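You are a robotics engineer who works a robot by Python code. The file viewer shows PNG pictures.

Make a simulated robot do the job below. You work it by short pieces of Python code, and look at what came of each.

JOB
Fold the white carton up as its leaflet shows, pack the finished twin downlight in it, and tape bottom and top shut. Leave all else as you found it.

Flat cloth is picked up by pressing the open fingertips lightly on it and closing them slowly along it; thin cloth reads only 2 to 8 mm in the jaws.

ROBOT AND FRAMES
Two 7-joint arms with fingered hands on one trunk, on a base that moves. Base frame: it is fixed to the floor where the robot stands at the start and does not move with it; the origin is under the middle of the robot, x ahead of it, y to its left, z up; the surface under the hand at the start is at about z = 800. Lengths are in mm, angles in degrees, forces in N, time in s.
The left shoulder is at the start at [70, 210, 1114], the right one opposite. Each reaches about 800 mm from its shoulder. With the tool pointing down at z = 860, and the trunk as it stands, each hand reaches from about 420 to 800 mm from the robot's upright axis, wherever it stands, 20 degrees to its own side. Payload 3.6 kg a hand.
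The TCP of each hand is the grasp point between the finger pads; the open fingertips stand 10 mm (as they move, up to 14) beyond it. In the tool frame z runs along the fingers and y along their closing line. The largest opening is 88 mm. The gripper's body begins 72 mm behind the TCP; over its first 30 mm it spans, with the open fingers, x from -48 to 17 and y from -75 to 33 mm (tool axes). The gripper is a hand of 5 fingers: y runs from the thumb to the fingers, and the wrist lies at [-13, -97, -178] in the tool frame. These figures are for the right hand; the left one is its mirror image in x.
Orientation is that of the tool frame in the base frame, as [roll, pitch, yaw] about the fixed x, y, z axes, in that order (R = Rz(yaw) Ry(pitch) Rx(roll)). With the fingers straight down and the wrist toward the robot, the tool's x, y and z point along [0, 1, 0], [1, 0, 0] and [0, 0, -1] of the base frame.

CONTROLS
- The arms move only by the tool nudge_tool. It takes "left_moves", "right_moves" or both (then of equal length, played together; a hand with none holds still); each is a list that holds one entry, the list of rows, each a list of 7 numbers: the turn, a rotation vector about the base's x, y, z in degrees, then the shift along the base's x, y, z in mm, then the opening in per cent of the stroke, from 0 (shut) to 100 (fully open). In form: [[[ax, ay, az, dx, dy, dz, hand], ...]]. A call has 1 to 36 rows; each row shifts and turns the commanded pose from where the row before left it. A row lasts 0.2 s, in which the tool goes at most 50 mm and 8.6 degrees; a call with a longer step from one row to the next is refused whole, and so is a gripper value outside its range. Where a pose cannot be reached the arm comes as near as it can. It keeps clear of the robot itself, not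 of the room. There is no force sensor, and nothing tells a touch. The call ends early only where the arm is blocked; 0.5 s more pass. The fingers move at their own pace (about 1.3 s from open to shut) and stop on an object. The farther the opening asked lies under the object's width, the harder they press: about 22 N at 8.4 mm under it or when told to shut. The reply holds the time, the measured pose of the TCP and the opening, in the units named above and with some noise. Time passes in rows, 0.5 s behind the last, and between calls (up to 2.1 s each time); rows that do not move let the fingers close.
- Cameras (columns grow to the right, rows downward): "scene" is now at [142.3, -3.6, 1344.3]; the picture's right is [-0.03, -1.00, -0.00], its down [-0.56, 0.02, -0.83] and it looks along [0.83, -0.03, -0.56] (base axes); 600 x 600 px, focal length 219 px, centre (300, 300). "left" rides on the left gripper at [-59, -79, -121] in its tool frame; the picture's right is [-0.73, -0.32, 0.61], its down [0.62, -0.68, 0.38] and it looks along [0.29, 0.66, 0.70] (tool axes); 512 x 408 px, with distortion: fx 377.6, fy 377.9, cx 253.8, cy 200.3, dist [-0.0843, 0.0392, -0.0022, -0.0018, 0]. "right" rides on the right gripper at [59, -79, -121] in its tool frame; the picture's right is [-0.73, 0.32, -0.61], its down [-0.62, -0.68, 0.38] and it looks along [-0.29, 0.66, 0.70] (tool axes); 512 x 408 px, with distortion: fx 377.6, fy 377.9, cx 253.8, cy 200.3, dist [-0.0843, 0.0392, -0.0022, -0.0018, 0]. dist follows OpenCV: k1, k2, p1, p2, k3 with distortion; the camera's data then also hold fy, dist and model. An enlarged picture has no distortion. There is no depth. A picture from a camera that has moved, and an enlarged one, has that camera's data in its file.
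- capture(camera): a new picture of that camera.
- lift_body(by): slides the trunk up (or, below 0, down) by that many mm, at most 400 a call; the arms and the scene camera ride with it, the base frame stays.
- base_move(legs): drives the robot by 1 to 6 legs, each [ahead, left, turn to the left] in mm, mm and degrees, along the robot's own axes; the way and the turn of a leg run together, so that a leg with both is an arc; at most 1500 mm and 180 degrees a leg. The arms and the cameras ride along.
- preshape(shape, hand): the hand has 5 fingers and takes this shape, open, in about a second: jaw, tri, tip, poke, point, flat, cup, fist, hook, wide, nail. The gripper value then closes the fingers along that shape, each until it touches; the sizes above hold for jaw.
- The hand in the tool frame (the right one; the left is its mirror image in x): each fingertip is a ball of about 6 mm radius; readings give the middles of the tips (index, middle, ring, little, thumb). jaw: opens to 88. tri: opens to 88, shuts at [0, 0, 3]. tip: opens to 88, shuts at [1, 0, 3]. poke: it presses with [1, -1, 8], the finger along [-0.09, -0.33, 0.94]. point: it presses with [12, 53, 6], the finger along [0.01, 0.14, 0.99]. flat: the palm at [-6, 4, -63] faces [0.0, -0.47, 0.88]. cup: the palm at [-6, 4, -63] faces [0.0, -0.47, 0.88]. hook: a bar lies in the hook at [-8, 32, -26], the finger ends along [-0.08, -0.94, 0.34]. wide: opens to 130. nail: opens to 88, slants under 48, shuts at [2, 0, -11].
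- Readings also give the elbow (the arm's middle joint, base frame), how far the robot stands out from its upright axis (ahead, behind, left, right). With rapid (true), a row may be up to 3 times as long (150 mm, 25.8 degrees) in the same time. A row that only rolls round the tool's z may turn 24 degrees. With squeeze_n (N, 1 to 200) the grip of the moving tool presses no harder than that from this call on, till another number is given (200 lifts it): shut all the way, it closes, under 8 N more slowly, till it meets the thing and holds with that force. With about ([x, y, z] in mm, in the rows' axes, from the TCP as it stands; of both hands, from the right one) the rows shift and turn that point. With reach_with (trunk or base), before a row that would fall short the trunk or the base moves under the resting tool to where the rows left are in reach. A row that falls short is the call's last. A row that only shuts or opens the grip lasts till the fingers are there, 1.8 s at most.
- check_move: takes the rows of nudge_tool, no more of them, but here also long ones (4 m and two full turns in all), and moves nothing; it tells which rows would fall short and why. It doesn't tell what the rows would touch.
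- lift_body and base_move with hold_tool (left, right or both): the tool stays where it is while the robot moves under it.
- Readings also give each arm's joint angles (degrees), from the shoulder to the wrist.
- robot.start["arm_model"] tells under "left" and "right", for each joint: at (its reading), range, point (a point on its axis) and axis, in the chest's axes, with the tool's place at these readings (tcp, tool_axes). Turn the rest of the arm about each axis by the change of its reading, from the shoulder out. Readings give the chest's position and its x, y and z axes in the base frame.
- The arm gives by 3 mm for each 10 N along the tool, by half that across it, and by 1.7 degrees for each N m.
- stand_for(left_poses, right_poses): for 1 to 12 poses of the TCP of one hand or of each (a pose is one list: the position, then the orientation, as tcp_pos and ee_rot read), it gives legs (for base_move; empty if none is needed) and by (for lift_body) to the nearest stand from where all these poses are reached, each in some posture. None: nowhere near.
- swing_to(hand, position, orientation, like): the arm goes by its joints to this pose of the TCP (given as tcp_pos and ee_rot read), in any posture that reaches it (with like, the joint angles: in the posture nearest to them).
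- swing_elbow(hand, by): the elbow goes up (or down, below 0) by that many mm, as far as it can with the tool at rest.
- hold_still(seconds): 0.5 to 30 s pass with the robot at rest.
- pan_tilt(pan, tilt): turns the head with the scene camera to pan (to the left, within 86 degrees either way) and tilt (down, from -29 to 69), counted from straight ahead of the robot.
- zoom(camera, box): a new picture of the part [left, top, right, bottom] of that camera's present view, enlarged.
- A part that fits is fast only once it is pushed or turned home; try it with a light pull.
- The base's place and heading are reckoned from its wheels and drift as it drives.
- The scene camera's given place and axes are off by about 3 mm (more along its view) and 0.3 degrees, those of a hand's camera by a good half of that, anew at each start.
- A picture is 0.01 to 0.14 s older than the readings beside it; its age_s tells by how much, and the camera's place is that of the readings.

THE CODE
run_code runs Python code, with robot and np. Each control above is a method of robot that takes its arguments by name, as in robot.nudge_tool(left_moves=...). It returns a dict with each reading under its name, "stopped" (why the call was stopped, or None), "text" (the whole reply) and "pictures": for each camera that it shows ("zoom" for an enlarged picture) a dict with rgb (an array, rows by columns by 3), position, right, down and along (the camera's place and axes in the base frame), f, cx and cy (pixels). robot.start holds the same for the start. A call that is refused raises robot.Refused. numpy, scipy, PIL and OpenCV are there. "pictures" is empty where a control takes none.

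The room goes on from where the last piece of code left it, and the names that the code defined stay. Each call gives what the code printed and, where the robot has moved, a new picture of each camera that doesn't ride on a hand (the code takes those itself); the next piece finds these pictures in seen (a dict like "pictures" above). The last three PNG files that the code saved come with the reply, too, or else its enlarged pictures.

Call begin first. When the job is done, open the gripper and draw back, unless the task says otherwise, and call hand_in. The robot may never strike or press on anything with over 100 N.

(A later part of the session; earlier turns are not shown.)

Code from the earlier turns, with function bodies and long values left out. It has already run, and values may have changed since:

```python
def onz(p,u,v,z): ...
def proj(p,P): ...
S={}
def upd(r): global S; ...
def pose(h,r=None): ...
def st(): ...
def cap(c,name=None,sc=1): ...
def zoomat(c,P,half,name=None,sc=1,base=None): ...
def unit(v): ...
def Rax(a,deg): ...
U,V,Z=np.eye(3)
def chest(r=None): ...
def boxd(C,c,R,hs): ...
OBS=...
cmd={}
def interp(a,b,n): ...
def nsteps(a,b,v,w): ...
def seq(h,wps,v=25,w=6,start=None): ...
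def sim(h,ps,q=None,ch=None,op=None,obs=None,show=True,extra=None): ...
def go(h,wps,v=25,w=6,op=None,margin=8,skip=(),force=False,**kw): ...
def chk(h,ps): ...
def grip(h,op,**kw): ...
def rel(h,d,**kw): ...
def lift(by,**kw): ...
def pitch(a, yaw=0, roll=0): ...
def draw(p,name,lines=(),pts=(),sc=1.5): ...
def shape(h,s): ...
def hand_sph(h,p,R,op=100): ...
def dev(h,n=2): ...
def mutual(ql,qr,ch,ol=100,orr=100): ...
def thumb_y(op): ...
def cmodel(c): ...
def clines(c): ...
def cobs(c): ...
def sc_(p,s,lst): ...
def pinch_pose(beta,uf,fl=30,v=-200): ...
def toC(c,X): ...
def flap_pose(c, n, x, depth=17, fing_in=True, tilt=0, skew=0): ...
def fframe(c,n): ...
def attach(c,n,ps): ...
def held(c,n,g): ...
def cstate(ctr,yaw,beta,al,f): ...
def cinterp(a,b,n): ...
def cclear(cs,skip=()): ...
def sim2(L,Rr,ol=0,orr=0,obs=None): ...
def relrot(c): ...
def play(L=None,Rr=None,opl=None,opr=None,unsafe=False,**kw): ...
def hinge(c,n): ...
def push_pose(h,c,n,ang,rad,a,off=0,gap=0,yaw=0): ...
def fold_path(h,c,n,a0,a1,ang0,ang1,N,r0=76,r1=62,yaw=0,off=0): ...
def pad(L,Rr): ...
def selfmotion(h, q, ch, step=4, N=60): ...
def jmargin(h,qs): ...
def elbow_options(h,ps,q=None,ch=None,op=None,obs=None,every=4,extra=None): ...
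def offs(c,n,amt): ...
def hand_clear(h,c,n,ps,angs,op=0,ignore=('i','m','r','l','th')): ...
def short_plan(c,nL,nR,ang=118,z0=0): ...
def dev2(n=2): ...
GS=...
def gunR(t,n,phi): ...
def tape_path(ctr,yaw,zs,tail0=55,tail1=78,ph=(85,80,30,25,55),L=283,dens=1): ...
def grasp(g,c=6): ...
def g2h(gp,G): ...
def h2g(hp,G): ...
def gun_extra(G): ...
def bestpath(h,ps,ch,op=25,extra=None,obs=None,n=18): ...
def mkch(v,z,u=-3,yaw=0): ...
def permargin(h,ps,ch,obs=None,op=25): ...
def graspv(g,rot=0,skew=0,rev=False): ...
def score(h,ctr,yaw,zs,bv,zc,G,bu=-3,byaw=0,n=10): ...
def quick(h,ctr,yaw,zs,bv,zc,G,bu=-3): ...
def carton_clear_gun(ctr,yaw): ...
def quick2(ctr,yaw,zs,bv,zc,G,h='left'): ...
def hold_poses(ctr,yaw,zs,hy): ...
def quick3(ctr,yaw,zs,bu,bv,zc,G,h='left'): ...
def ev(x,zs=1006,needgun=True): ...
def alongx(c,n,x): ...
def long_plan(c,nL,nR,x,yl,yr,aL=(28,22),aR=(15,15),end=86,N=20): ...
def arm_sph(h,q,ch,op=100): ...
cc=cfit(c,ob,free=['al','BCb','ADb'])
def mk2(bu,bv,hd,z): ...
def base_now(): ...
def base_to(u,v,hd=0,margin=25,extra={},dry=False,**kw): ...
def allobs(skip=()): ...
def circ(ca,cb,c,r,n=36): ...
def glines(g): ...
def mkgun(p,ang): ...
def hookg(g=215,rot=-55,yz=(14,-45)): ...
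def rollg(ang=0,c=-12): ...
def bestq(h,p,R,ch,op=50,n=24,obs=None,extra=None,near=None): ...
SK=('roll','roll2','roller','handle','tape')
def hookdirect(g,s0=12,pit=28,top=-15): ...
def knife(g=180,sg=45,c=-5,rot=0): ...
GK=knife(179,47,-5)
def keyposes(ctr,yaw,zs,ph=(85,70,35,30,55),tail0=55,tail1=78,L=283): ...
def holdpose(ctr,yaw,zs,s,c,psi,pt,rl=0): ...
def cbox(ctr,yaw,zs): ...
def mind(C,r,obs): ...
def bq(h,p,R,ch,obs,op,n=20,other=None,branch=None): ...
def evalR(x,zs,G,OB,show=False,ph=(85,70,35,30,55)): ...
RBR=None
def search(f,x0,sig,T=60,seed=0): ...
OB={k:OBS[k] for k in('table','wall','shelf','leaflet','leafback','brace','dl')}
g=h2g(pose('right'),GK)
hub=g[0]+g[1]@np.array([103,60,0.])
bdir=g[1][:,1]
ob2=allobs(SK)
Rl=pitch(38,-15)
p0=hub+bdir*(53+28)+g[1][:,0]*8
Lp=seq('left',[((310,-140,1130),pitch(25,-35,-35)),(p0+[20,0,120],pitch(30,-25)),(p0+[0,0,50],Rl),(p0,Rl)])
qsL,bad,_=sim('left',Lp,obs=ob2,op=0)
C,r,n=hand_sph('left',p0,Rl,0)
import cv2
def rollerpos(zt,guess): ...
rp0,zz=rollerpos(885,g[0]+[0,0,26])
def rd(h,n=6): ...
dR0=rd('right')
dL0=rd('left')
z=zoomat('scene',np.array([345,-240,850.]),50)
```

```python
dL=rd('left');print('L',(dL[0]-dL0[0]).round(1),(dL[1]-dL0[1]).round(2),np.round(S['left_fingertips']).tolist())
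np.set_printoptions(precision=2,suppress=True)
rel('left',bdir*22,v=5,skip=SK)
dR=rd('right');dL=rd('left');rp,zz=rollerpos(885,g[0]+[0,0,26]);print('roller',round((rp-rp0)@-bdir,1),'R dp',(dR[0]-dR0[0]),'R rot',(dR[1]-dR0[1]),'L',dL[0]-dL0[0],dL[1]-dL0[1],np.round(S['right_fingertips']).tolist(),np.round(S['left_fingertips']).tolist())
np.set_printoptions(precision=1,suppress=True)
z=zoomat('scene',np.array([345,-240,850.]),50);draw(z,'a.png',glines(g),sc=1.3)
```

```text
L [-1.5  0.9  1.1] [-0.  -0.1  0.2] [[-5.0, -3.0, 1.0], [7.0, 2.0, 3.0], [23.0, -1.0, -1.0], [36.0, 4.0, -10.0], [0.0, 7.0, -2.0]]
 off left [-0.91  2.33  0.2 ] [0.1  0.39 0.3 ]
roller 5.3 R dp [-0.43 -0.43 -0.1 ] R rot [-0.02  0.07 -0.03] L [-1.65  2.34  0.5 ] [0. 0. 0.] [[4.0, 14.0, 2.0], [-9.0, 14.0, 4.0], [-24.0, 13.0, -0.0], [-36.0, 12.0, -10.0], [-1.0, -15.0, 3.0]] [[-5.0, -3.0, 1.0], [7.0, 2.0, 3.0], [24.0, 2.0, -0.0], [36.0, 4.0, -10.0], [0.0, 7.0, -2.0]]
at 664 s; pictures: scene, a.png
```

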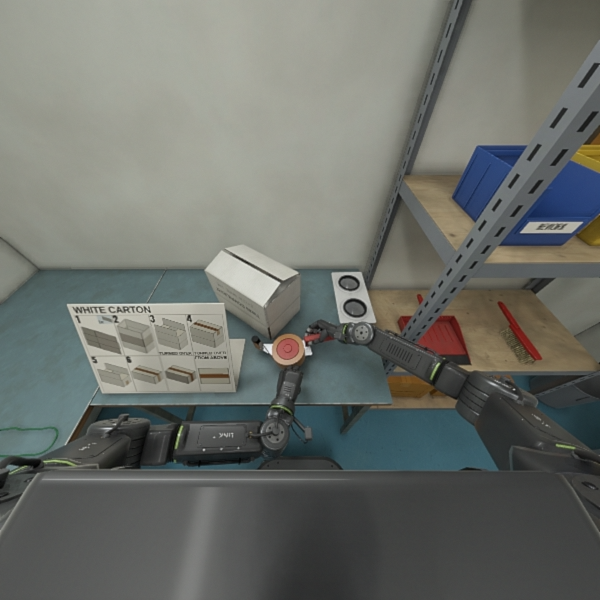

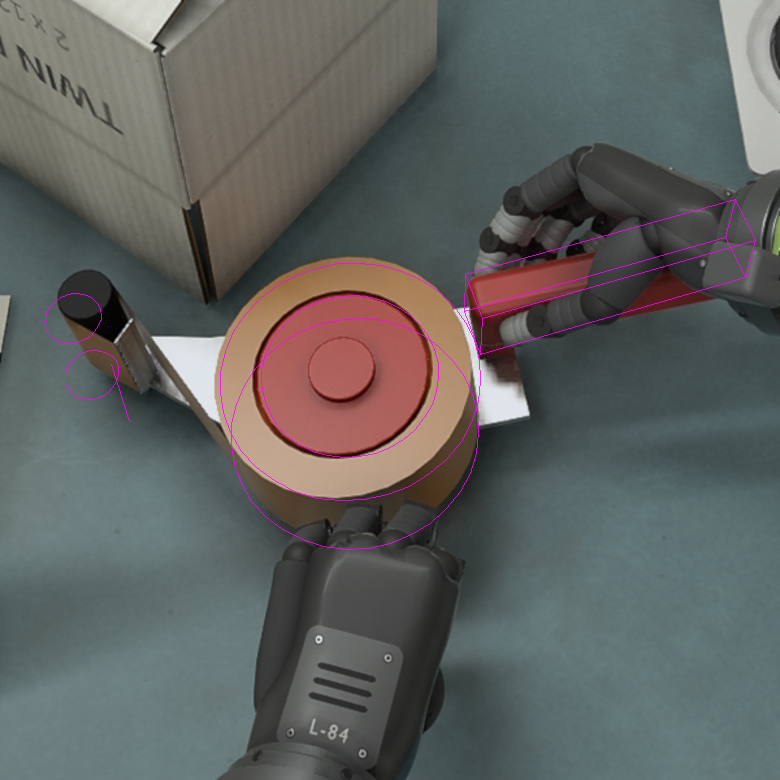

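```python
go('left',[(cmd['left'][0]+[0,0,90],pitch(25,-15))],skip=SK)
rel('right',[-55,-10,0],v=12,skip=SK)
g=h2g(pose('right'),GK);hub=g[0]+g[1]@np.array([103,60,0.]);bdir=g[1][:,1];print(hub)
Rl=pitch(0,5)
p0=hub-bdir*(53+30)-g[1][:,0]*8;p0[2]=hub[2]+8
Lp=seq('left',[(p0+[-10,0,90],pitch(8,0)),(p0+[0,0,50],Rl),(p0,Rl)])
qsL,bad,_=sim('left',Lp,obs=ob2,op=0);print(jmargin('left',qsL),min(mutual(q,S['right_joint angles'],chest(),0,20) for q in qsL))
C,r,n=hand_sph('left',p0,Rl,0);print([(a,np.round((c_-g[0])@g[1]).tolist()) for a,c_ in zip(n,C)])
```

```text
[ 279.9 -234.4  859.7]
left 9 rows; unreachable [] 0 | clear {'table': (58, 'm', 8), 'cAD': (33, 'pp2', 6), 'cADb': (36, 'k2', 6), 'cADt': (36, 'pip3', 8), 'cDC': (32, 'pp2', 6), 'cDCb': (35, 'k2', 6), 'cDCt': (34, 'pip3', 8)} | q [4, -3, -25, 98, -19, -71, 31]
(1, 6) (54, 'cam', 'cam')
[('i', [101.0, -27.0, -6.0]), ('m', [87.0, -30.0, -5.0]), ('r', [74.0, -33.0, -8.0]), ('l', [61.0, -36.0, -21.0]), ('th', [94.0, -17.0, -7.0]), ('pip1', [101.0, -42.0, -36.0]), ('pip2', [88.0, -48.0, -36.0]), ('pip3', [70.0, -49.0, -44.0]), ('pp1', [103.0, -43.0, -58.0]), ('pp2', [70.0, -48.0, -63.0]), ('k1', [102.0, -42.0, -79.0]), ('k2', [64.0, -44.0, -83.0]), ('thIP', [93.0, -14.0, -25.0]), ('thMCP', [90.0, -1.0, -52.0]), ('th3', [94.0, -3.0, -72.0]), ('palm1', [95.0, -23.0, -86.0]), ('palm2', [66.0, -29.0, -88.0]), ('palm3', [88.0, -2.0, -98.0]), ('palm4', [64.0, -7.0, -98.0]), ('heel', [73.0, 15.0, -107.0]), ('flange', [70.0, 31.0, -130.0]), ('wrist', [61.0, 69.0, -186.0]), ('cam', [139.0, 73.0, -138.0])]
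at 668 s; pictures: scene
```

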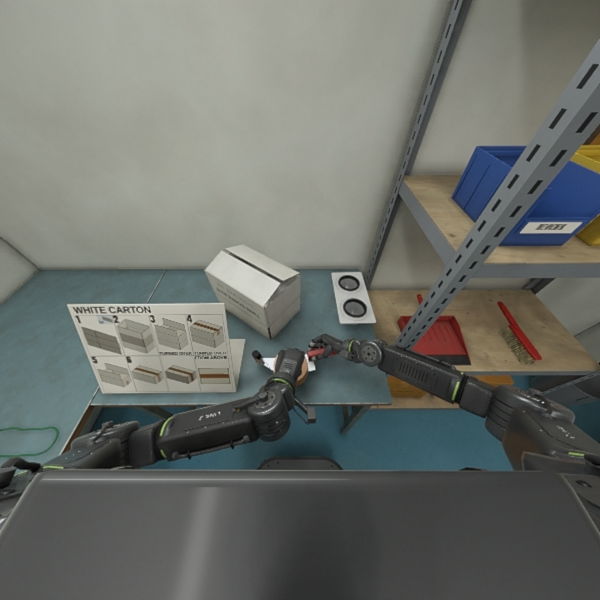

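```python
play(Lp);np.set_printoptions(precision=2,suppress=True)
rp0,zz=rollerpos(885,g[0]+[8,0,26]);print(rp0)
dR0=rd('right');print(dR0)
rel('left',bdir*6,v=5,skip=SK)
for k in range(8):
    rel('left',bdir*3,v=5,skip=SK)
    dR=rd('right',4);rp,zz=rollerpos(885,g[0]+[0,0,26]);print(k,'roller',round((rp-rp0)@bdir,1),'R dp',round((dR[0]-dR0[0])@bdir,1),'R rot',(dR[1]-dR0[1]),np.round(S['right_fingertips'])[:,1].tolist())
    if (rp-rp0)@bdir>32 or abs(dR[1][2]-dR0[1][2])>1.6: break
z=zoomat('scene',np.array([290,-250,850.]),55);draw(z,'a.png',glines(g),sc=1.3)
pR=cap('right');draw(pR,'b.png',glines(g),sc=1.5)
rel('left',-bdir*(3*k+9),v=5,skip=SK)
dR=rd('right',4);rp,zz=rollerpos(885,g[0]+[0,0,26]);print('after: roller',round((rp-rp0)@bdir,1),'R dp',round((dR[0]-dR0[0])@bdir,1),'R rot',(dR[1]-dR0[1]),np.round(S['right_fingertips'])[:,1].tolist())
np.set_printoptions(precision=1,suppress=True)
```

```text
[ 316.11 -116.53  885.  ]
(array([ 0.59,  1.58, -0.7 ]), array([-0.04,  0.13,  0.09]))
0 roller 1.9 R dp 0.0 R rot [0. 0. 0.] [16.0, 14.0, 12.0, 12.0, -15.0]
1 roller 3.2 R dp 0.0 R rot [0. 0. 0.] [16.0, 14.0, 12.0, 12.0, -15.0]
2 roller 7.2 R dp 0.4 R rot [-0.17 -0.13  0.03] [15.0, 14.0, 13.0, 12.0, -15.0]
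3 roller 11.7 R dp 1.7 R rot [-0.12  0.03  0.27] [14.0, 14.0, 13.0, 12.0, -15.0]
4 roller 5.0 R dp 2.2 R rot [-0.12  0.03  0.57] [13.0, 13.0, 13.0, 12.0, -16.0]
 off left [ 1.07  2.49 -0.61] [0.27 0.33 0.1 ]
5 roller 8.5 R dp 2.8 R rot [-0.24 -0.    0.57] [13.0, 13.0, 13.0, 12.0, -16.0]
6 roller 12.3 R dp 3.3 R rot [-0.19 -0.06  0.8 ] [12.0, 11.0, 12.0, 12.0, -17.0]
 off left [1.15 2.86 0.47] [0.27 0.33 0.1 ]
7 roller 15.5 R dp 4.0 R rot [-0.41 -0.03  1.01] [13.0, 11.0, 12.0, 12.0, -17.0]
after: roller 12.5 R dp 0.3 R rot [ 0.02 -0.07  0.03] [15.0, 14.0, 12.0, 12.0, -16.0]
at 701 s; pictures: scene, a.png, b.png
```

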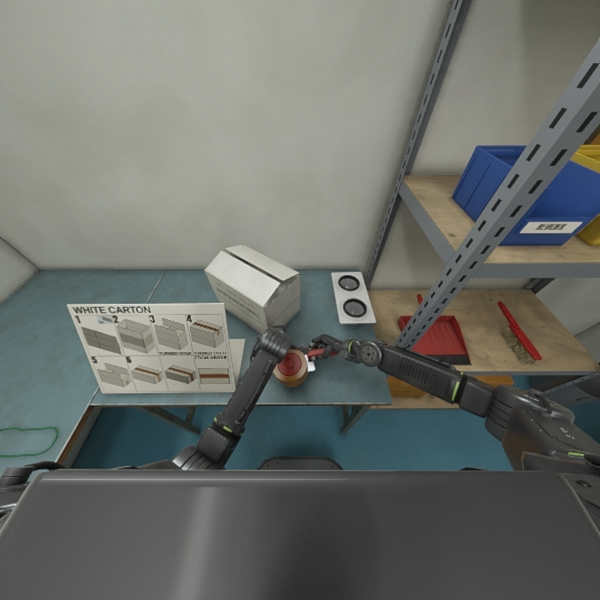

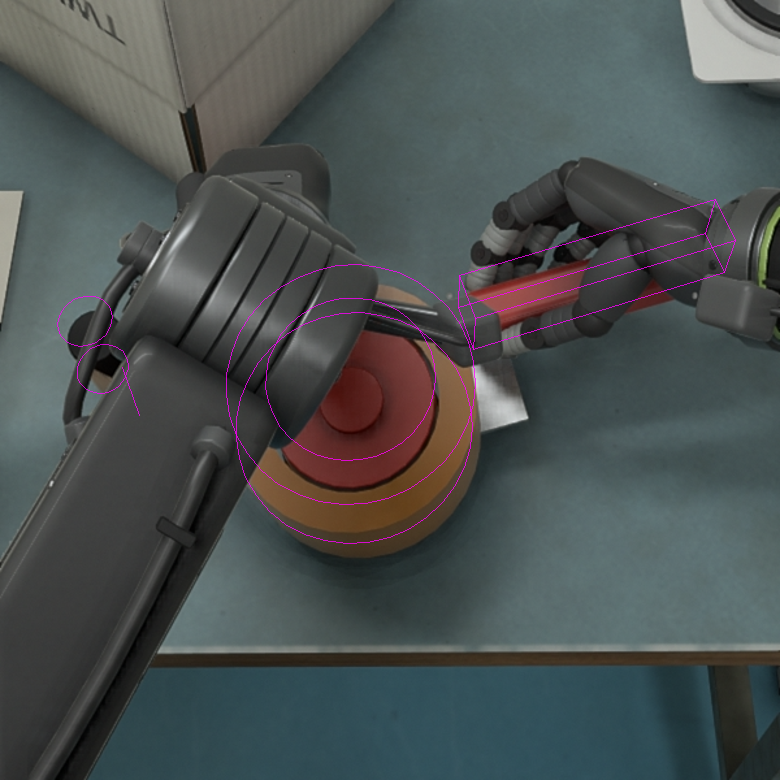

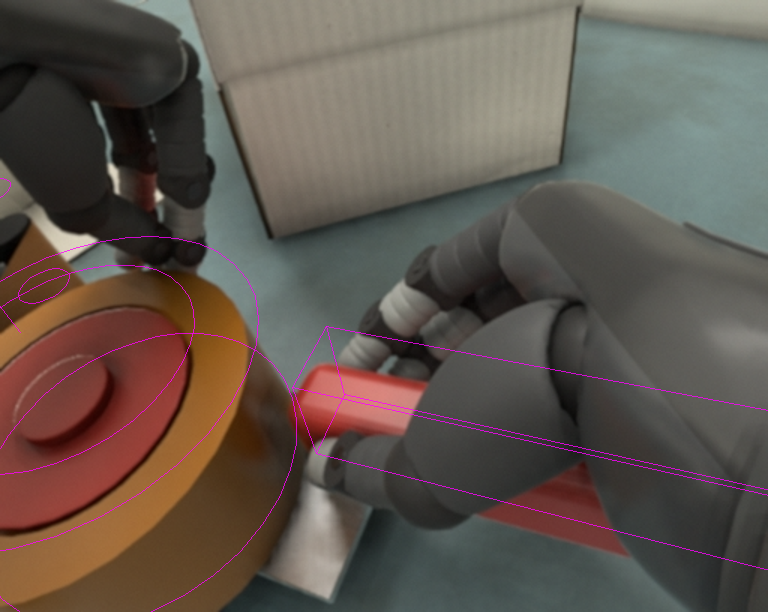

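```python
go('left',[(cmd['left'][0]+[-5,0,70],pitch(10,0)),(cmd['left'][0]+[-20,60,170],pitch(20,-25))],skip=SK)
g=h2g(pose('right'),GK)
z=zoomat('scene',np.array([310,-250,850.]),55);draw(z,'a.png',glines(g),sc=1.3)
rel('right',[40,10,0],v=10,skip=SK)
rel('right',[0,0,-22],v=5,skip=SK);print(dev('right',3))
rel('right',[0,0,-5],v=3,skip=SK);print(dev('right',3))
grip('right',52)
g=h2g(pose('right'),GK)
z=zoomat('scene',np.array([350,-240,850.]),55);draw(z,'b.png',glines(g),sc=1.3)
```

```text
off left [-2.1  1.4 -0.1] [ 0.4  0.1 -0.1]
 off right [-1.9  2.4  0.5] [ 0.3  0.2 -0. ]
(array([-2. ,  2.2,  0.3]), array([0.4, 0.2, 0. ]))
(array([-0.4,  1.3,  0.5]), array([ 0.3,  0.2, -0. ]))
at 712 s; pictures: scene, a.png, b.png
```

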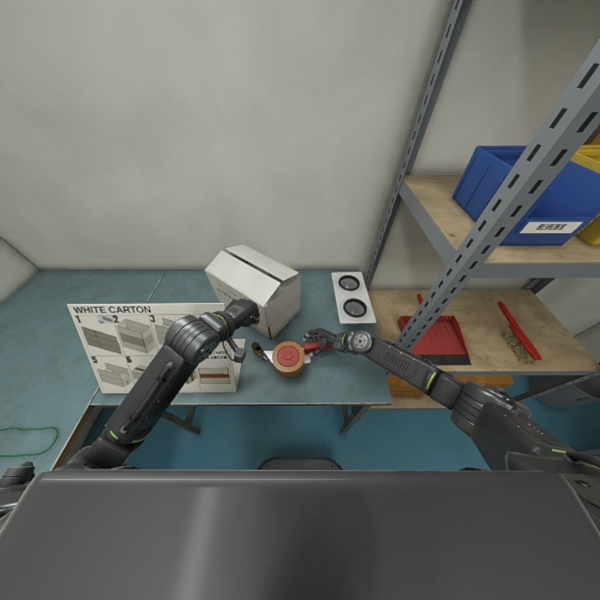

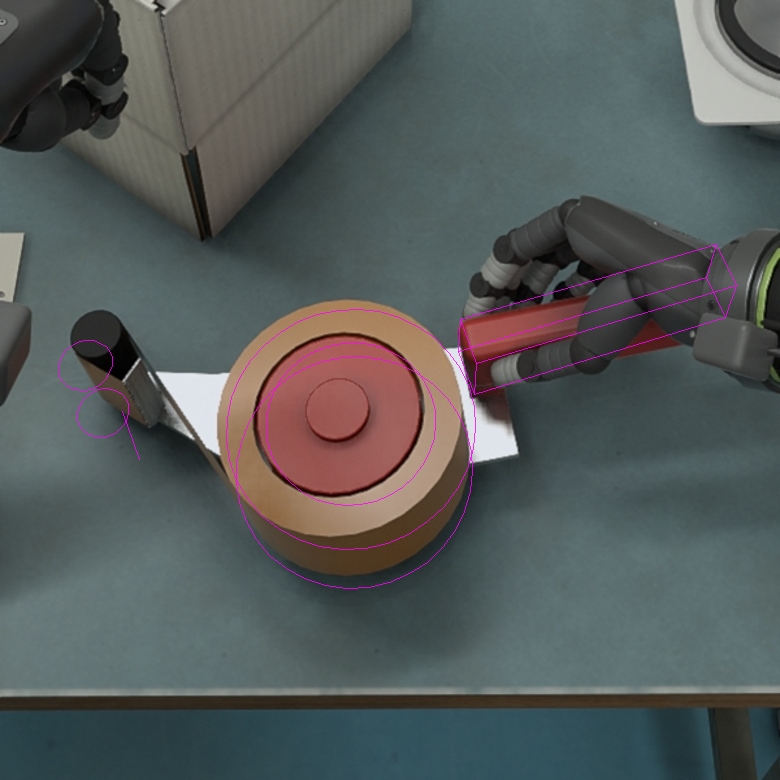

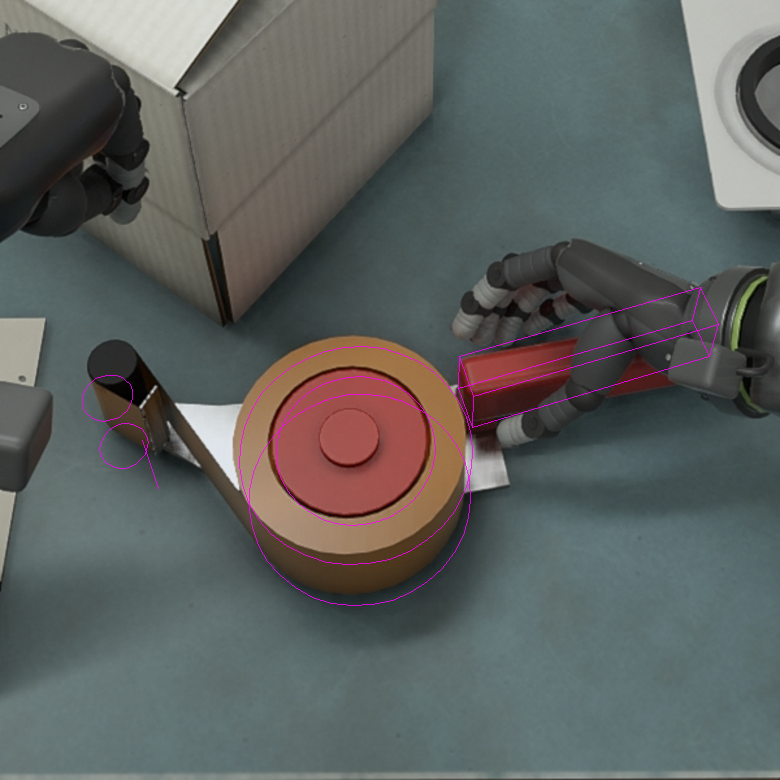

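```python
code=r'''
def evalR2(x,zs,G,OB,show=False,ph=(80,65,38,35,53),side=-1,ret=False):
    cu,cv,yaw,bu,bv,hd,zc,psi,pt,hs,rl=x
    ch=(np.array([bu,bv,zc]),Rax(Z,hd));out=[];Q={}
    cb=cbox((cu,cv),yaw,zs);cor=cb[0]+np.array([[a,b,z_] for a in(-90,0,90) for b in(-142,-70,0,70,142) for z_ in(-cb[2][2]+5,cb[2][2])])@cb[1].T
    d=mind(cor,0,{k:v for k,v in OB.items() if k!='table'});out.append((d[0]+25,'carton-'+d[1]))
    out.append((cor[:,1].min()+538+10,'edge'));out.append(((1402-zc)*4+50,'trunk'));out.append((cor[:,0].min()-196+10,'edge'))
    out.append((3*(60-pt)+30,'pt'));out.append((2*(90-abs(hs))+30,'hs'));out.append((4*(15-abs(rl))+30,'rl'))
    bc=np.array([[222,227],[222,-227]])@Rax(Z,hd)[:2,:2].T+[bu,bv]
    out.append((100-bu+40 if bc[:,1].min()>-480 and bc[:,1].max()<330 else 190-bc[:,0].max()+20,'base'))
    o2=dict(OB);o2['carton']=cb;CC=[];rr=[]
    for i,g in enumerate(keyposes((cu,cv),yaw,zs,ph)):
        Cg=g[0]+GS[:,:3]@g[1].T;d=mind(Cg,GS[:,3],OB);out.append((d[0]+10,f'gun{i}-'+d[1]))
        hp=g2h(g,G);C,r,n=hand_sph('right',*hp,20);d=mind(C,r,o2);out.append((d[0]+5,f'hand{i}-'+d[1]))
        b=bq('right',*hp,ch,o2,20,branch=RBR);out.append((b[0],f'R{i}-'+b[1]));Q[i]=b[2]
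        if show: print(i,b[:2],b[2] is not None and b[2].round().tolist())
        if b[2] is None:
            W=hp[0]+hp[1]@[-13,-97,-178];dd=np.linalg.norm(W-(ch[0]+ch[1]@[67,-210,0]))
            return -200+15*i-0.05*abs(dd-420),out[-1]
        CC+=[b[3],Cg];rr+=[b[4],GS[:,3]]
    for f in(.33,.66):
        for j in(0,1): CC.append(CC[4+j]*(1-f)+CC[6+j]*f);rr.append(rr[4+j])
    for nm,s,c,oth in(('a',max(hs,0),0,(np.vstack(CC[:4]),np.concatenate(rr[:4]))),('b',hs,66*side,(np.vstack(CC),np.concatenate(rr)))):
        hp=holdpose((cu,cv),yaw,zs,s,c,psi,pt,rl);C,r,n=hand_sph('left',*hp,0);d=mind(C,r,OB);out.append((d[0]+5,f'lh{nm}-'+d[1]))
        b=bq('left',*hp,ch,o2,0,other=oth);out.append((b[0],f'L{nm}-'+b[1]));Q[nm]=b[2]
        if show: print(nm,b[:2],b[2] is not None and b[2].round().tolist())
    v=np.array([o[0] for o in out]);m=v.min()
    if show: print([(round(a),b) for a,b in sorted(out)[:10]])
    if ret: return Q
    return m-6*np.log(np.exp(-(v-m)/6).sum()),min(out)
RBR=lambda q: q[1]<115 and q[0]>-55
'''
open('lib8.py','w').write(code);exec(code)
GK=knife(179,47,-5);GKe=(GK[0],Rax(Z,3)@GK[1])
sig=[20,20,7,30,30,6,12,12,6,20,4]
sols=[]
for x0 in([450,-220,-40,-7,60,0,1395,-10,45,0,0],[520,-220,-20,20,60,0,1395,-30,45,0,0]):
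    x,fx,n=search(lambda x:evalR2(x,1004,GK,OB),x0,sig,80);print(x.round().tolist(),fx,n);evalR2(x,1004,GK,OB,True);sols.append((fx,x))
```

```text
[472.0, -221.0, -11.0, -38.0, 20.0, 1.0, 1399.0, -9.0, 27.0, -16.0, -12.0] (np.float64(20.863173575826337), (27.5, 'R3-j6')) 314
0 (82.5, 'j4') [-24.0, 108.0, -12.0, 111.0, -21.0, 7.0, 43.0]
1 (72.5, 'j4') [-5.0, 112.0, -21.0, 115.0, -39.0, 14.0, 66.0]
2 (47.5, 'j4') [-47.0, 114.0, 31.0, 125.0, -120.0, 37.0, 150.0]
3 (27.5, 'j6') [101.0, -6.0, -121.0, 79.0, -106.0, 70.0, 161.0]
4 (30.0, 'j2') [86.0, -11.0, -124.0, 65.0, -115.0, 69.0, 160.0]
5 (45.0, 'j6') [90.0, 11.0, -116.0, 93.0, 51.0, -63.0, -6.0]
a (30.0, 'j2') [53.0, -11.0, -99.0, 62.0, -13.0, -47.0, 101.0]
b (35.40771995147013, 'other') [39.0, -8.0, -89.0, 75.0, -23.0, -56.0, 89.0]
[(28, 'R3-j6'), (30, 'La-j2'), (30, 'R4-j2'), (35, 'Lb-other'), (39, 'carton-dl'), (40, 'lha-leaflet'), (44, 'rl'), (45, 'R5-j6'), (48, 'R2-j4'), (58, 'gun0-dl')]
[525.0, -222.0, -3.0, -7.0, 28.0, -2.0, 1391.0, -24.0, 23.0, -10.0, -8.0] (np.float64(24.744737226914836), (32.4858849243722, 'La-leaflet')) 303
0 (67.5, 'j6') [15.0, 67.0, -14.0, 96.0, -85.0, 54.0, 75.0]
1 (68.12109668394173, 'shelf') [-32.0, 114.0, 7.0, 99.0, -21.0, 27.0, 45.0]
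2 (72.5, 'j4') [95.0, 71.0, -102.0, 115.0, -106.0, 46.0, 119.0]
3 (35.0, 'j6') [104.0, -4.0, -121.0, 87.0, 72.0, -67.0, -21.0]
4 (35.0, 'j2') [89.0, -9.0, -124.0, 75.0, 61.0, -67.0, -21.0]
5 (55.0, 'j6') [92.0, 12.0, -116.0, 97.0, 50.0, -59.0, -12.0]
a (32.4858849243722, 'leaflet') [58.0, -10.0, -97.0, 58.0, -1.0, -41.0, 89.0]
b (32.5, 'j2') [34.0, -10.0, -73.0, 72.0, -17.0, -49.0, 65.0]
[(32, 'La-leaflet'), (32, 'Lb-j2'), (35, 'R3-j6'), (35, 'R4-j2'), (44, 'lha-leaflet'), (48, 'carton-dl'), (51, 'lhb-leaflet'), (55, 'R5-j6'), (57, 'gun0-dl'), (59, 'rl')]
at 712 s; pictures: none, as the robot has not moved
```

```python
RBR=lambda q: q[1]<100 and q[0]>20 and q[2]<-40
x,fx,n=search(lambda x:evalR2(x,1004,GK,OB),sols[1][1],sig,70,1);print(x.round().tolist(),fx,n);evalR2(x,1004,GK,OB,True);xb=x
OB2={k:v for k,v in OB.items() if k!='dl'}
x0=sols[1][1].copy();x0[1]-=50;x0[4]-=50
x,fx,n=search(lambda x:evalR2(x,918,GK,OB2),x0,sig,90,1);print(x.round().tolist(),fx,n);evalR2(x,918,GK,OB2,True);xt=x
```

```text
[525.0, -222.0, -3.0, -4.0, 28.0, -2.0, 1390.0, -24.0, 23.0, -10.0, -8.0] (np.float64(24.796395809613205), (32.43253663652344, 'Lb-other')) 277
0 (63.84345063022917, 'shelf') [35.0, 78.0, -46.0, 96.0, 109.0, -41.0, -108.0]
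1 (62.610605029316346, 'shelf') [47.0, 82.0, -50.0, 99.0, 110.0, -48.0, -102.0]
2 (70.0, 'j4') [95.0, 71.0, -102.0, 116.0, -106.0, 47.0, 119.0]
3 (35.0, 'j6') [104.0, -4.0, -120.0, 87.0, 72.0, -67.0, -21.0]
4 (35.0, 'j6') [89.0, -9.0, -124.0, 76.0, 61.0, -67.0, -20.0]
5 (55.0, 'j6') [92.0, 13.0, -116.0, 98.0, 50.0, -59.0, -12.0]
a (32.5, 'j2') [58.0, -10.0, -97.0, 59.0, -0.0, -42.0, 89.0]
b (32.43253663652344, 'other') [34.0, -10.0, -73.0, 73.0, -16.0, -50.0, 65.0]
[(32, 'Lb-other'), (32, 'La-j2'), (35, 'R3-j6'), (35, 'R4-j6'), (46, 'lha-leaflet'), (48, 'carton-dl'), (52, 'lhb-leaflet'), (55, 'R5-j6'), (57, 'gun0-dl'), (60, 'rl')]
[503.0, -290.0, -16.0, 15.0, -39.0, -2.0, 1371.0, -9.0, 11.0, -32.0, -13.0] (np.float64(13.369051196213519), (20.0, 'La-j2')) 469
0 (38.84725139716481, 'shelf') [80.0, 88.0, -114.0, 112.0, 81.0, -12.0, -72.0]
1 (40.129820327434516, 'shelf') [29.0, 95.0, -54.0, 118.0, 89.0, -20.0, -75.0]
2 (45.0, 'j4') [75.0, 73.0, -94.0, 126.0, -135.0, 51.0, 149.0]
3 (27.5, 'j6') [92.0, -10.0, -122.0, 70.0, 69.0, -70.0, -17.0]
4 (22.5, 'j6') [68.0, -14.0, -110.0, 48.0, -133.0, 72.0, 152.0]
5 (28.199123338179604, 'leaflet') [81.0, 7.0, -116.0, 84.0, 45.0, -62.0, -4.0]
a (20.0, 'j2') [60.0, -15.0, -112.0, 51.0, 16.0, -36.0, 98.0]
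b (25.0, 'j2') [30.0, -13.0, -74.0, 65.0, -10.0, -48.0, 67.0]
[(20, 'La-j2'), (22, 'R4-j6'), (25, 'Lb-j2'), (28, 'R3-j6'), (28, 'R5-leaflet'), (33, 'hand5-leaflet'), (38, 'gun4-table'), (38, 'gun5-table'), (39, 'R0-shelf'), (39, 'rl')]
at 712 s; pictures: none, as the robot has not moved
```

```python
def gunfit_table(zz,rp,hp,sc=1.3):
    r_=onz(zz,rp[0]/sc,rp[1]/sc,855);h_=onz(zz,hp[0]/sc,hp[1]/sc,861);d=h_-r_
    return mkgun((r_[0],r_[1]-0.7,829),np.degrees(np.arctan2(d[1],d[0]))+30.2)
gun3=gunfit_table(z,(112,362),(349,436));print(gun3[0],gun3[1][:,0])
pk=g2h(gun3,GK);print(pk[0]-cmd['right'][0])
go('right',[pk],v=5,skip=SK)
grip('right',0);upd(robot.hold_still(seconds=2.5));print(S['right_opening'],np.round(S['right_fingertips']).tolist())
rel('right',[0,0,14],v=5,skip=SK)
gt=mkgun((305,-100,829),-74);pk2=g2h(gt,GKe)
go('right',[(pk2[0]+[0,0,14],pk2[1])],v=10,w=3,skip=SK)
go('right',[(pk2[0]+[0,0,1],pk2[1])],v=4,skip=SK)
grip('right',52)
rel('right',[0,0,90],v=15,skip=SK)
z=zoomat('scene',np.array([300,-240,850.]),55);draw(z,'b.png',glines(gt),sc=1.3)
def densepath(ctr,yaw,zs,ph=(80,65,38,35,53),G=GK,v=20,w=4):
    K=[g2h(g,G) for g in keyposes(ctr,yaw,zs,ph)];KG=keyposes(ctr,yaw,zs,ph)
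    gs=[KG[0]]
    for a,b in zip(KG[:-1],KG[1:]): gs+=interp(a,b,nsteps(a,b,v,w))
    return gs
gs=densepath(xb[:2],xb[2],1004);ps=[g2h(g,GK) for g in gs];chb=mk2(xb[3],xb[4],xb[5],xb[6])
o2=dict(OB);o2['carton']=cbox(xb[:2],xb[2],1004)
r=bestpath('right',ps,chb,op=20,obs=o2,n=24)
for a in r[:6]: print(a[:4],a[4][0].round().tolist(),a[4][-1].round().tolist())
```

```text
[ 363.2 -108.2  829. ] [ 0.2 -1.   0. ]
[-4.3 -0.8 -3. ]
16.5 [[3.0, 14.0, 3.0], [-9.0, 15.0, 3.0], [-22.0, 15.0, 0.0], [-36.0, 30.0, -10.0], [0.0, -14.0, 2.0]]
 off right [-2.3 -0.2 -1. ] [-0.2  0.1  0. ]
(22, (11, 2), 'shelf', (62, 'fa3', 0)) [106.0, 79.0, -129.0, 96.0, 131.0, -29.0, -120.0] [99.0, 8.0, -126.0, 98.0, 53.0, -52.0, -5.0]
(2, (1, 7), 'shelf', (62, 'fa3', 0)) [106.0, 79.0, -129.0, 96.0, -49.0, 29.0, 60.0] [95.0, 11.0, -120.0, 98.0, -129.0, 57.0, 171.0]
(2, (1, 6), 'shelf', (63, 'fa3', 0)) [44.0, 80.0, -57.0, 96.0, -68.0, 39.0, 71.0] [86.0, 15.0, -109.0, 98.0, -133.0, 64.0, 163.0]
(2, (1, 6), 'shelf', (63, 'fa3', 0)) [44.0, 80.0, -57.0, 96.0, 112.0, -39.0, -109.0] [86.0, 15.0, -109.0, 98.0, 47.0, -64.0, -17.0]
(2, (1, 6), 'shelf', (65, 'fa3', 4)) [17.0, 71.0, -20.0, 96.0, -81.0, 50.0, 75.0] [86.0, 15.0, -109.0, 98.0, -133.0, 64.0, 163.0]
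(2, (1, 6), 'shelf', (65, 'fa3', 4)) [17.0, 71.0, -20.0, 96.0, 99.0, -50.0, -105.0] [86.0, 15.0, -109.0, 98.0, 47.0, -64.0, -17.0]
at 726 s; pictures: scene, b.png
```

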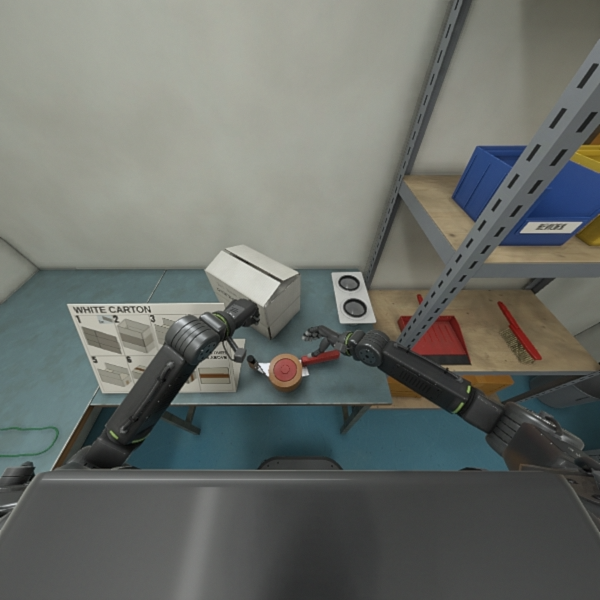

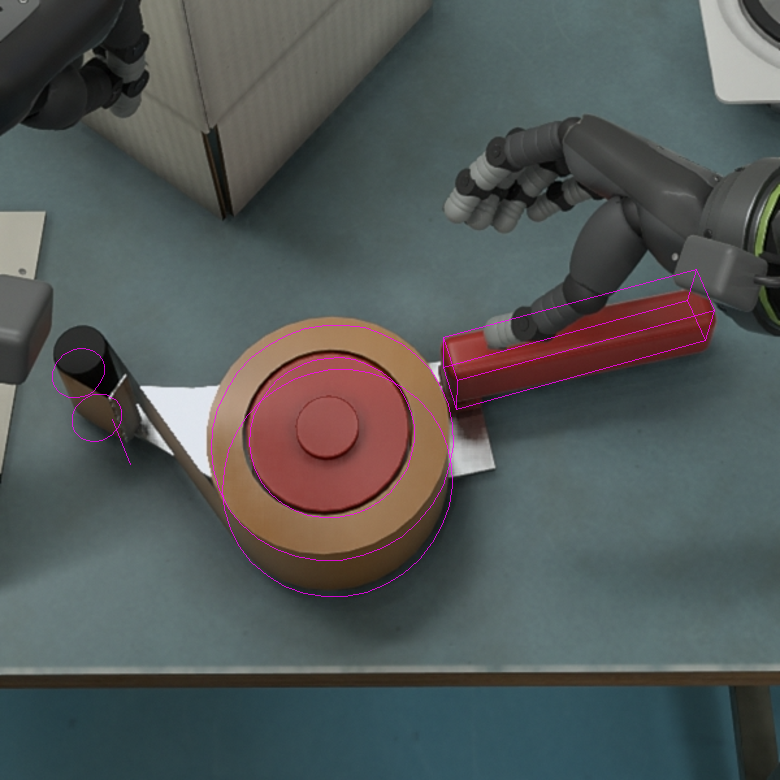

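```python
code=r'''
SHP={'left':'jaw','right':'jaw'}
if '_hs0' not in globals(): _hs0=hand_sph
def hand_sph(h,p,R,op=100):
    C,r,n=_hs0(h,p,R,op)
    if SHP[h]=='flat':
        s=np.array([[10,80,-20],[-9,89,-16],[-27,82,-20],[-46,62,-30],[35,47,-40],[7,48,-43],[-9,54,-41],[-38,40,-49],[5,33,-54],[-30,33,-54],[3,20,-66],[-35,14,-70],[30,27,-50],[24,3,-64],[15,-15,-78]],float)
        if h=='left': s[:,0]*=-1
        C=C.copy();r=r.copy();C[:15]=p+s@R.T;r[:15]=[6,6,6,6,6,8,8,8,9,9,12,12,8,11,14]
    return C,r,n
PS=np.array([0,.883,.469]);PD=np.array([0,-.469,.883])
def flat_pose(h,P,nin,fd,tilt=12):
    nin=unit(nin);fd=unit(fd-(fd@nin)*nin);t=np.radians(tilt)
    s=np.cos(t)*fd+np.sin(t)*nin;d=-np.sin(t)*fd+np.cos(t)*nin
    R=np.stack([np.cross(s,d),s,d],1)@np.stack([np.cross(PS,PD),PS,PD],1).T
    tip=np.array([9 if h=='left' else -9,89,-16.])
    return np.array(P)-6*nin-R@tip,R
def setgun(g):
    for k,(c,hs) in {'roll':((103,60,0),(48,40,28)),'roll2':((103,60,0),(40,50,28)),'roller':((3,8,0),(15,20,28)),'handle':((227,36,0),(63,11,16)),'tape':((50,45,0),(35,35,28))}.items():
        OBS[k]=(g[0]+g[1]@np.array(c,float),g[1].copy(),np.array(hs,float))
'''
open('lib9.py','w').write(code);exec(code)
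gun4=gunfit_table(z,(80,348),(327,427));print(gun4[0],gun4[1][:,0]);setgun(gun4)
def ends(ctr,yaw,z,gap,el=55,tilt=12,L=282):
    t=Rax(Z,yaw)@V;c=np.cross(t,Z);fd=np.cos(np.radians(el))*c-np.sin(np.radians(el))*Z;o=np.array([ctr[0],ctr[1],z])
    return flat_pose('left',o+t*(L/2+gap),-t,fd,tilt),flat_pose('right',o-t*(L/2+gap),t,fd,tilt)
SHP.update(left='flat',right='flat')
chb=mk2(-4,28,0,1390)
for el in(45,55,65):
  for ctr,yaw in(((564,-94),-36),((525,-222),-3)):
    a,b=ends(ctr,yaw,960,0,el);o2=dict(OBS)
    for h,hp in(('left',a),('right',b)):
        r=bq(h,*hp,chb,o2,0,n=30);C,rr_,n=hand_sph(h,*hp,0);print(el,ctr,h,r[:2],r[2] is not None and r[2].round().tolist(),mind(C,rr_,o2),round(float((boxd(C,*cbox(ctr,yaw,1004))-rr_)[5:].min())))
SHP.update(left='jaw',right='jaw')
```

```text
[316.5 -99.9 829. ] [ 0.2 -1.   0. ]
45 (564, -94) left (55.0, 'j6') [53.0, 11.0, -58.0, 34.0, -69.0, 59.0, -149.0] (146.50440722820133, 'wall') 11
45 (564, -94) right (62.5, 'j4') [48.0, 60.0, -101.0, 119.0, -22.0, -52.0, -139.0] (98.86002468356087, 'leaflet') 11
45 (525, -222) left (27.5, 'j3') [82.0, 4.0, -136.0, 90.0, -14.0, -35.0, -116.0] (-7.489438931936142, 'leaflet') 11
45 (525, -222) right (70.39613366836069, 'shelf') [-6.0, 50.0, -1.0, 82.0, 105.0, -50.0, 46.0] (58.41546095135055, 'dl') 11
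55 (564, -94) left (15.0, 'j6') [57.0, -5.0, 2.0, 18.0, 46.0, -75.0, 33.0] (138.47786218341219, 'wall') 11
55 (564, -94) right (62.5, 'j4') [55.0, 63.0, -102.0, 119.0, -7.0, -43.0, -141.0] (110.97301061612148, 'leaflet') 11
55 (525, -222) left (55.0, 'j3') [80.0, 9.0, -125.0, 88.0, 8.0, -24.0, -139.0] (25.851929056134367, 'leaflet') 11
55 (525, -222) right (62.08301607046167, 'shelf') [4.0, 59.0, -15.0, 80.0, 108.0, -51.0, 57.0] (58.685109826566986, 'shelf') 11
65 (564, -94) left (-99, 'none') False (111.24208936926914, 'wall') 11
65 (564, -94) right (60.0, 'j7') [61.0, 65.0, -103.0, 117.0, 11.0, -34.0, -148.0] (126.83539909642349, 'leaflet') 11
65 (525, -222) left (78.47340446724547, 'leaflet') [75.0, 12.0, -114.0, 83.0, -128.0, 21.0, -4.0] (59.80030541925389, 'leaflet') 11
65 (525, -222) right (56.710865239554394, 'shelf') [22.0, 65.0, -39.0, 76.0, 115.0, -53.0, 64.0] (56.938662626812516, 'shelf') 11
at 726 s; pictures: none, as the robot has not moved
```

```python
st()
lift(1392-chest()[0][2])
Lp=seq('left',[((330,-80,1200),pitch(30,-45))]);Rp=seq('right',[((320,-400,1130),pitch(30,20,30)),((300,-420,1180),pitch(30,20,30))])
qsL,_,_=sim('left',Lp,obs=allobs());qsR,_,_=sim('right',Rp,obs=allobs());print(jmargin('left',qsL),jmargin('right',qsR),pitch(30,20,30)[:,2])
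play(Lp,Rp);st()
base_to(35,28,0,dry=True)
```

```text
left T [ 334.4 -140.3 1037.6] y [0.85, -0.4, 0.34] z [0.31, -0.14, -0.94] open 0.0 jaw q [4, 31, -21, 134, 20, -66, 16] elb [  -4.4   98.5 1043.1]
right T [ 319.6 -282.3  924.1] y [0.97, 0.23, -0.0] z [-0.17, 0.71, -0.68] open 46.2 jaw q [22, 40, -55, 105, 52, -29, 47] elb [  55.5 -648.5 1082. ]
base T [-122.5 -257.6] -0.1 chest z 1309.1 t 725.9
left 4 rows; unreachable [] 0 | clear {} | q [2, 57, -6, 131, 70, -42, -9]
right 10 rows; unreachable [] 0 | clear {} | q [4, 77, -29, 133, 40, -10, 52]
(10, 4) (11, 4) [ 0.2  0.6 -0.8]
left T [ 329.6  -80.5 1201.3] y [0.62, -0.61, 0.5] z [0.36, -0.35, -0.87] open 0.0 jaw q [1, 57, -5, 132, 70, -42, -8] elb [ -20.6  207.6 1226.2]
right T [ 300.5 -419.5 1181.4] y [0.81, 0.3, 0.5] z [0.24, 0.62, -0.75] open 46.2 jaw q [2, 77, -27, 134, 38, -10, 53] elb [ -23.9 -764.2 1312. ]
base T [-122.5 -257.6] -0.1 chest z 1394.0 t 729.9
base clear {}
at 730 s; pictures: scene
```

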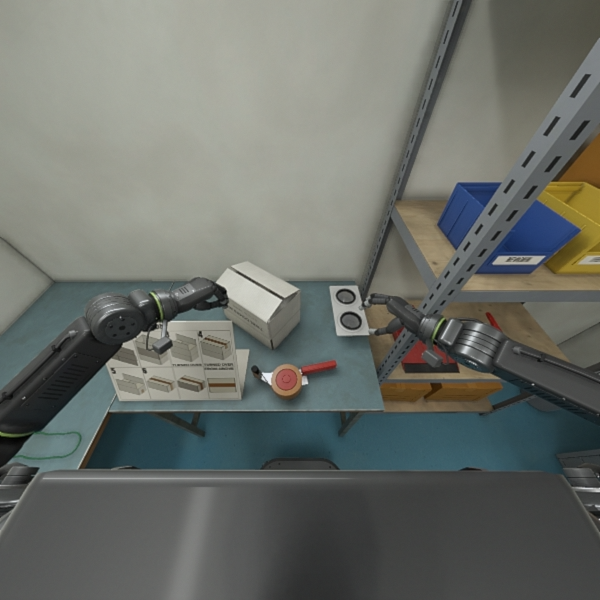

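```python
base_to(35,28,0)
z=zoomat('scene',cmodel(cc)['ctr']+[-40,-30,0],75);draw(z,'a.png',clines(cc)+glines(gun4),sc=1.5)
```

```text
base clear {}
left T [ 488.6  205.7 1200.7] y [0.62, -0.61, 0.5] z [0.36, -0.35, -0.87] open 0.0 jaw q [0, 57, -5, 132, 70, -42, -8] elb [ 138.7  491.9 1227.6]
right T [ 459.7 -133.5 1181.5] y [0.82, 0.3, 0.5] z [0.24, 0.61, -0.75] open 46.2 jaw q [2, 77, -27, 134, 38, -10, 53] elb [ 133.9 -476.9 1317.5]
base T [36.9 28.6] -0.1 chest z 1394.5 t 732.5
at 733 s; pictures: scene, a.png
```

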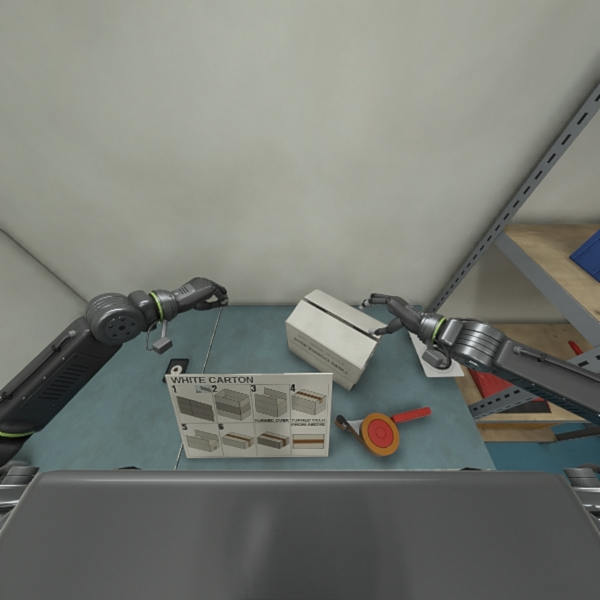

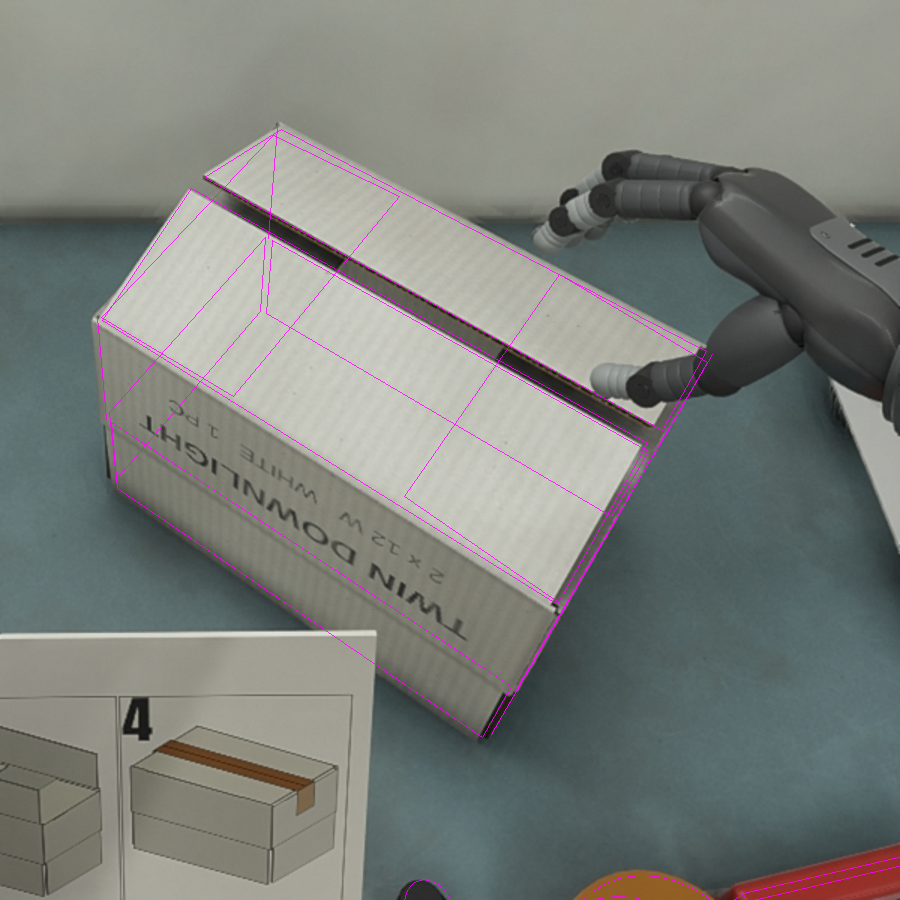

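```python
def shp(h,s):
    shape(h,s);SHP[h]=s
shp('left','flat');shp('right','flat')
cc['p']=cc['p']+np.array([0,1.5,0])
ctr0=cmodel(cc)['ctr'][:2];yaw0=np.degrees(np.arctan2(-cc['R'][1,0],-cc['R'][0,0]))-90;print(ctr0,yaw0)
EL=57
def up(p,d): return (p[0]+np.array([0,0,d]),p[1])
a,b=ends(ctr0,yaw0,962,25,EL)
def carry(c0,y0,c1,y1,z,gap,n,el):
    L=[];Rr=[]
    for f in np.linspace(0,1,n+1)[1:]:
        a,b=ends(np.array(c0)+(np.array(c1)-c0)*f,y0+(y1-y0)*f,z,gap,el);L.append(a);Rr.append(b)
    return L,Rr
Lc,Rc=carry(ctr0,yaw0,(525,-220),-3,970,-1.5,14,EL)
for h,e,cp in(('left',a,Lc),('right',b,Rc)):
    ps=seq(h,[up(e,110),e]);qs,_,_=sim(h,ps,obs=allobs());print(jmargin(h,qs))
    qs,_,_=sim(h,cp,q=qs[-1]);print(jmargin(h,qs))
```

```text
[564.2 -92.4] -36.1123566313996
left 24 rows; unreachable [] 0 | clear {'leaflet': (56, 'fa0', 23), 'cAD': (50, 'l', 22), 'cADb': (29, 'm', 20), 'cBCb': (33, 'm', 19), 'cAB': (25, 'm', 22), 'cABb': (27, 'm', 21), 'cABt': (65, 'r', 23)} | q [48, 10, -39, 43, 83, -72, 49]
(1, 6)
left 14 rows; unreachable [] 0 | clear {'leaflet': (9, 'fa2', 9)} | q [18, 7, -48, 97, 25, -57, 125]
(12, 6)
right 26 rows; unreachable [] 0 | clear {'cAD': (52, 'l', 24), 'cADb': (32, 'm', 22), 'cDC': (25, 'm', 24), 'cDCb': (27, 'm', 23), 'cDCt': (66, 'r', 25), 'cBCb': (29, 'm', 22)} | q [-24, 17, 3, 127, 26, -55, 120]
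(1, 4)
right 14 rows; unreachable [] 0 | clear {'shelf': (62, 'wrist', 13)} | q [-9, 47, 9, 90, 92, -64, 64]
(17, 6)
at 734 s; pictures: scene
```

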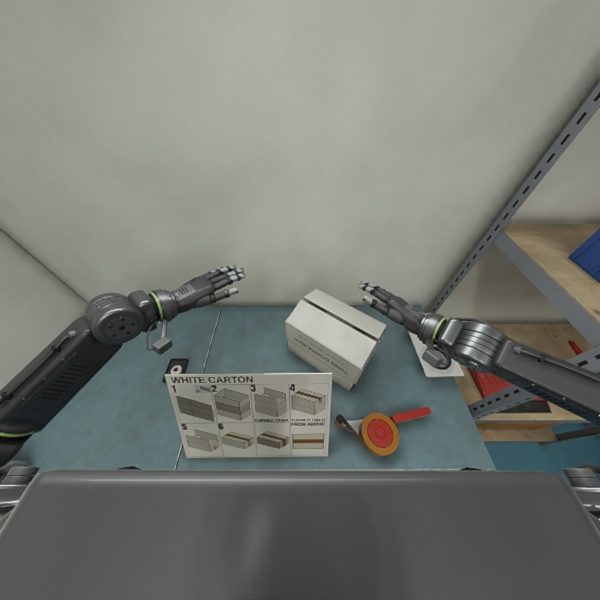

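```python
Lp=seq('left',[up(a,110),up(a,40)]);Rp=seq('right',[(b[0]+[10,-20,110],b[1]),up(b,40)])
print(chk('left',Lp)[:200],'|',chk('right',Rp)[:200])
play(*pad(Lp,Rp));st()
elbow_options('left',seq('left',[a])+Lc,every=3)
```

```text
every row is in reach
left fingertips at the last pose, as now bent (base frame): [[659.0, 156.0, 1021.0], [646.0, 156.0, 1004.0], [632.0, 169.0, 1000.0], [608.0, 183.0, 1007.0], [662.0, 164.0, 1065.0 | every row is in reach
right fingertips at the last pose, as now bent (base frame): [[505.0, -150.0, 1022.0], [497.0, -142.0, 1005.0], [479.0, -134.0, 1003.0], [452.0, -131.0, 1007.0], [505.0, -164.0, 
left T [ 612.9   33.9 1073.8] y [0.58, -0.09, -0.81] z [-0.44, -0.87, -0.23] open 80.5 flat q [53, 19, -55, 55, 96, -67, 58] elb [ 355.1  311.6 1232.6]
right T [ 456.3 -179.4 1075.2] y [0.26, -0.53, -0.81] z [0.69, 0.68, -0.23] open 80.9 flat q [-24, 24, 2, 134, 25, -60, 131] elb [  18.5 -311.6 1126.6]
base T [36.9 28.6] -0.1 chest z 1394.9 t 739.8
 dz -30 bad 0 jm (4, 6) leaflet (4, 'fa2', 10) [13, 2, -40, 98, 23, -60, 116]
 dz -22 bad 0 jm (7, 6) leaflet (9, 'fa2', 11) [18, 7, -47, 98, 25, -57, 124]
 dz -11 bad 0 jm (11, 6) leaflet (14, 'fa2', 13) [24, 11, -55, 98, 26, -54, 133]
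 dz 0 bad 0 jm (14, 6) leaflet (19, 'fa2', 15) [30, 15, -63, 98, 27, -50, 141]
 dz 12 bad 0 jm (17, 6) leaflet (26, 'fa2', 15) [36, 18, -70, 98, 28, -47, 149]
 dz 25 bad 0 jm (15, 7) leaflet (37, 'fa1', 15) [42, 19, -78, 98, 27, -44, 157]
 dz 38 bad 0 jm (6, 7) leaflet (42, 'wrist', 15) [49, 20, -86, 98, 26, -41, 166]
 dz 51 bad 0 jm (1, 7) leaflet (42, 'wrist', 15) [53, 20, -91, 98, 26, -40, 171]
 dz 64 bad 1 jm (1, 3) leaflet (39, 'wrist', 15) [94, -3, -146, 97, 163, 30, 89]
 dz 76 bad 1 jm (1, 3) leaflet (39, 'wrist', 15) [94, -3, -146, 97, 163, 30, 89]
 dz 88 bad 1 jm (1, 3) leaflet (39, 'wrist', 15) [94, -3, -146, 97, 163, 30, 89]
 dz 99 bad 1 jm (1, 3) leaflet (39, 'wrist', 15) [94, -3, -146, 97, 163, 30, 89]
at 740 s; pictures: scene
```

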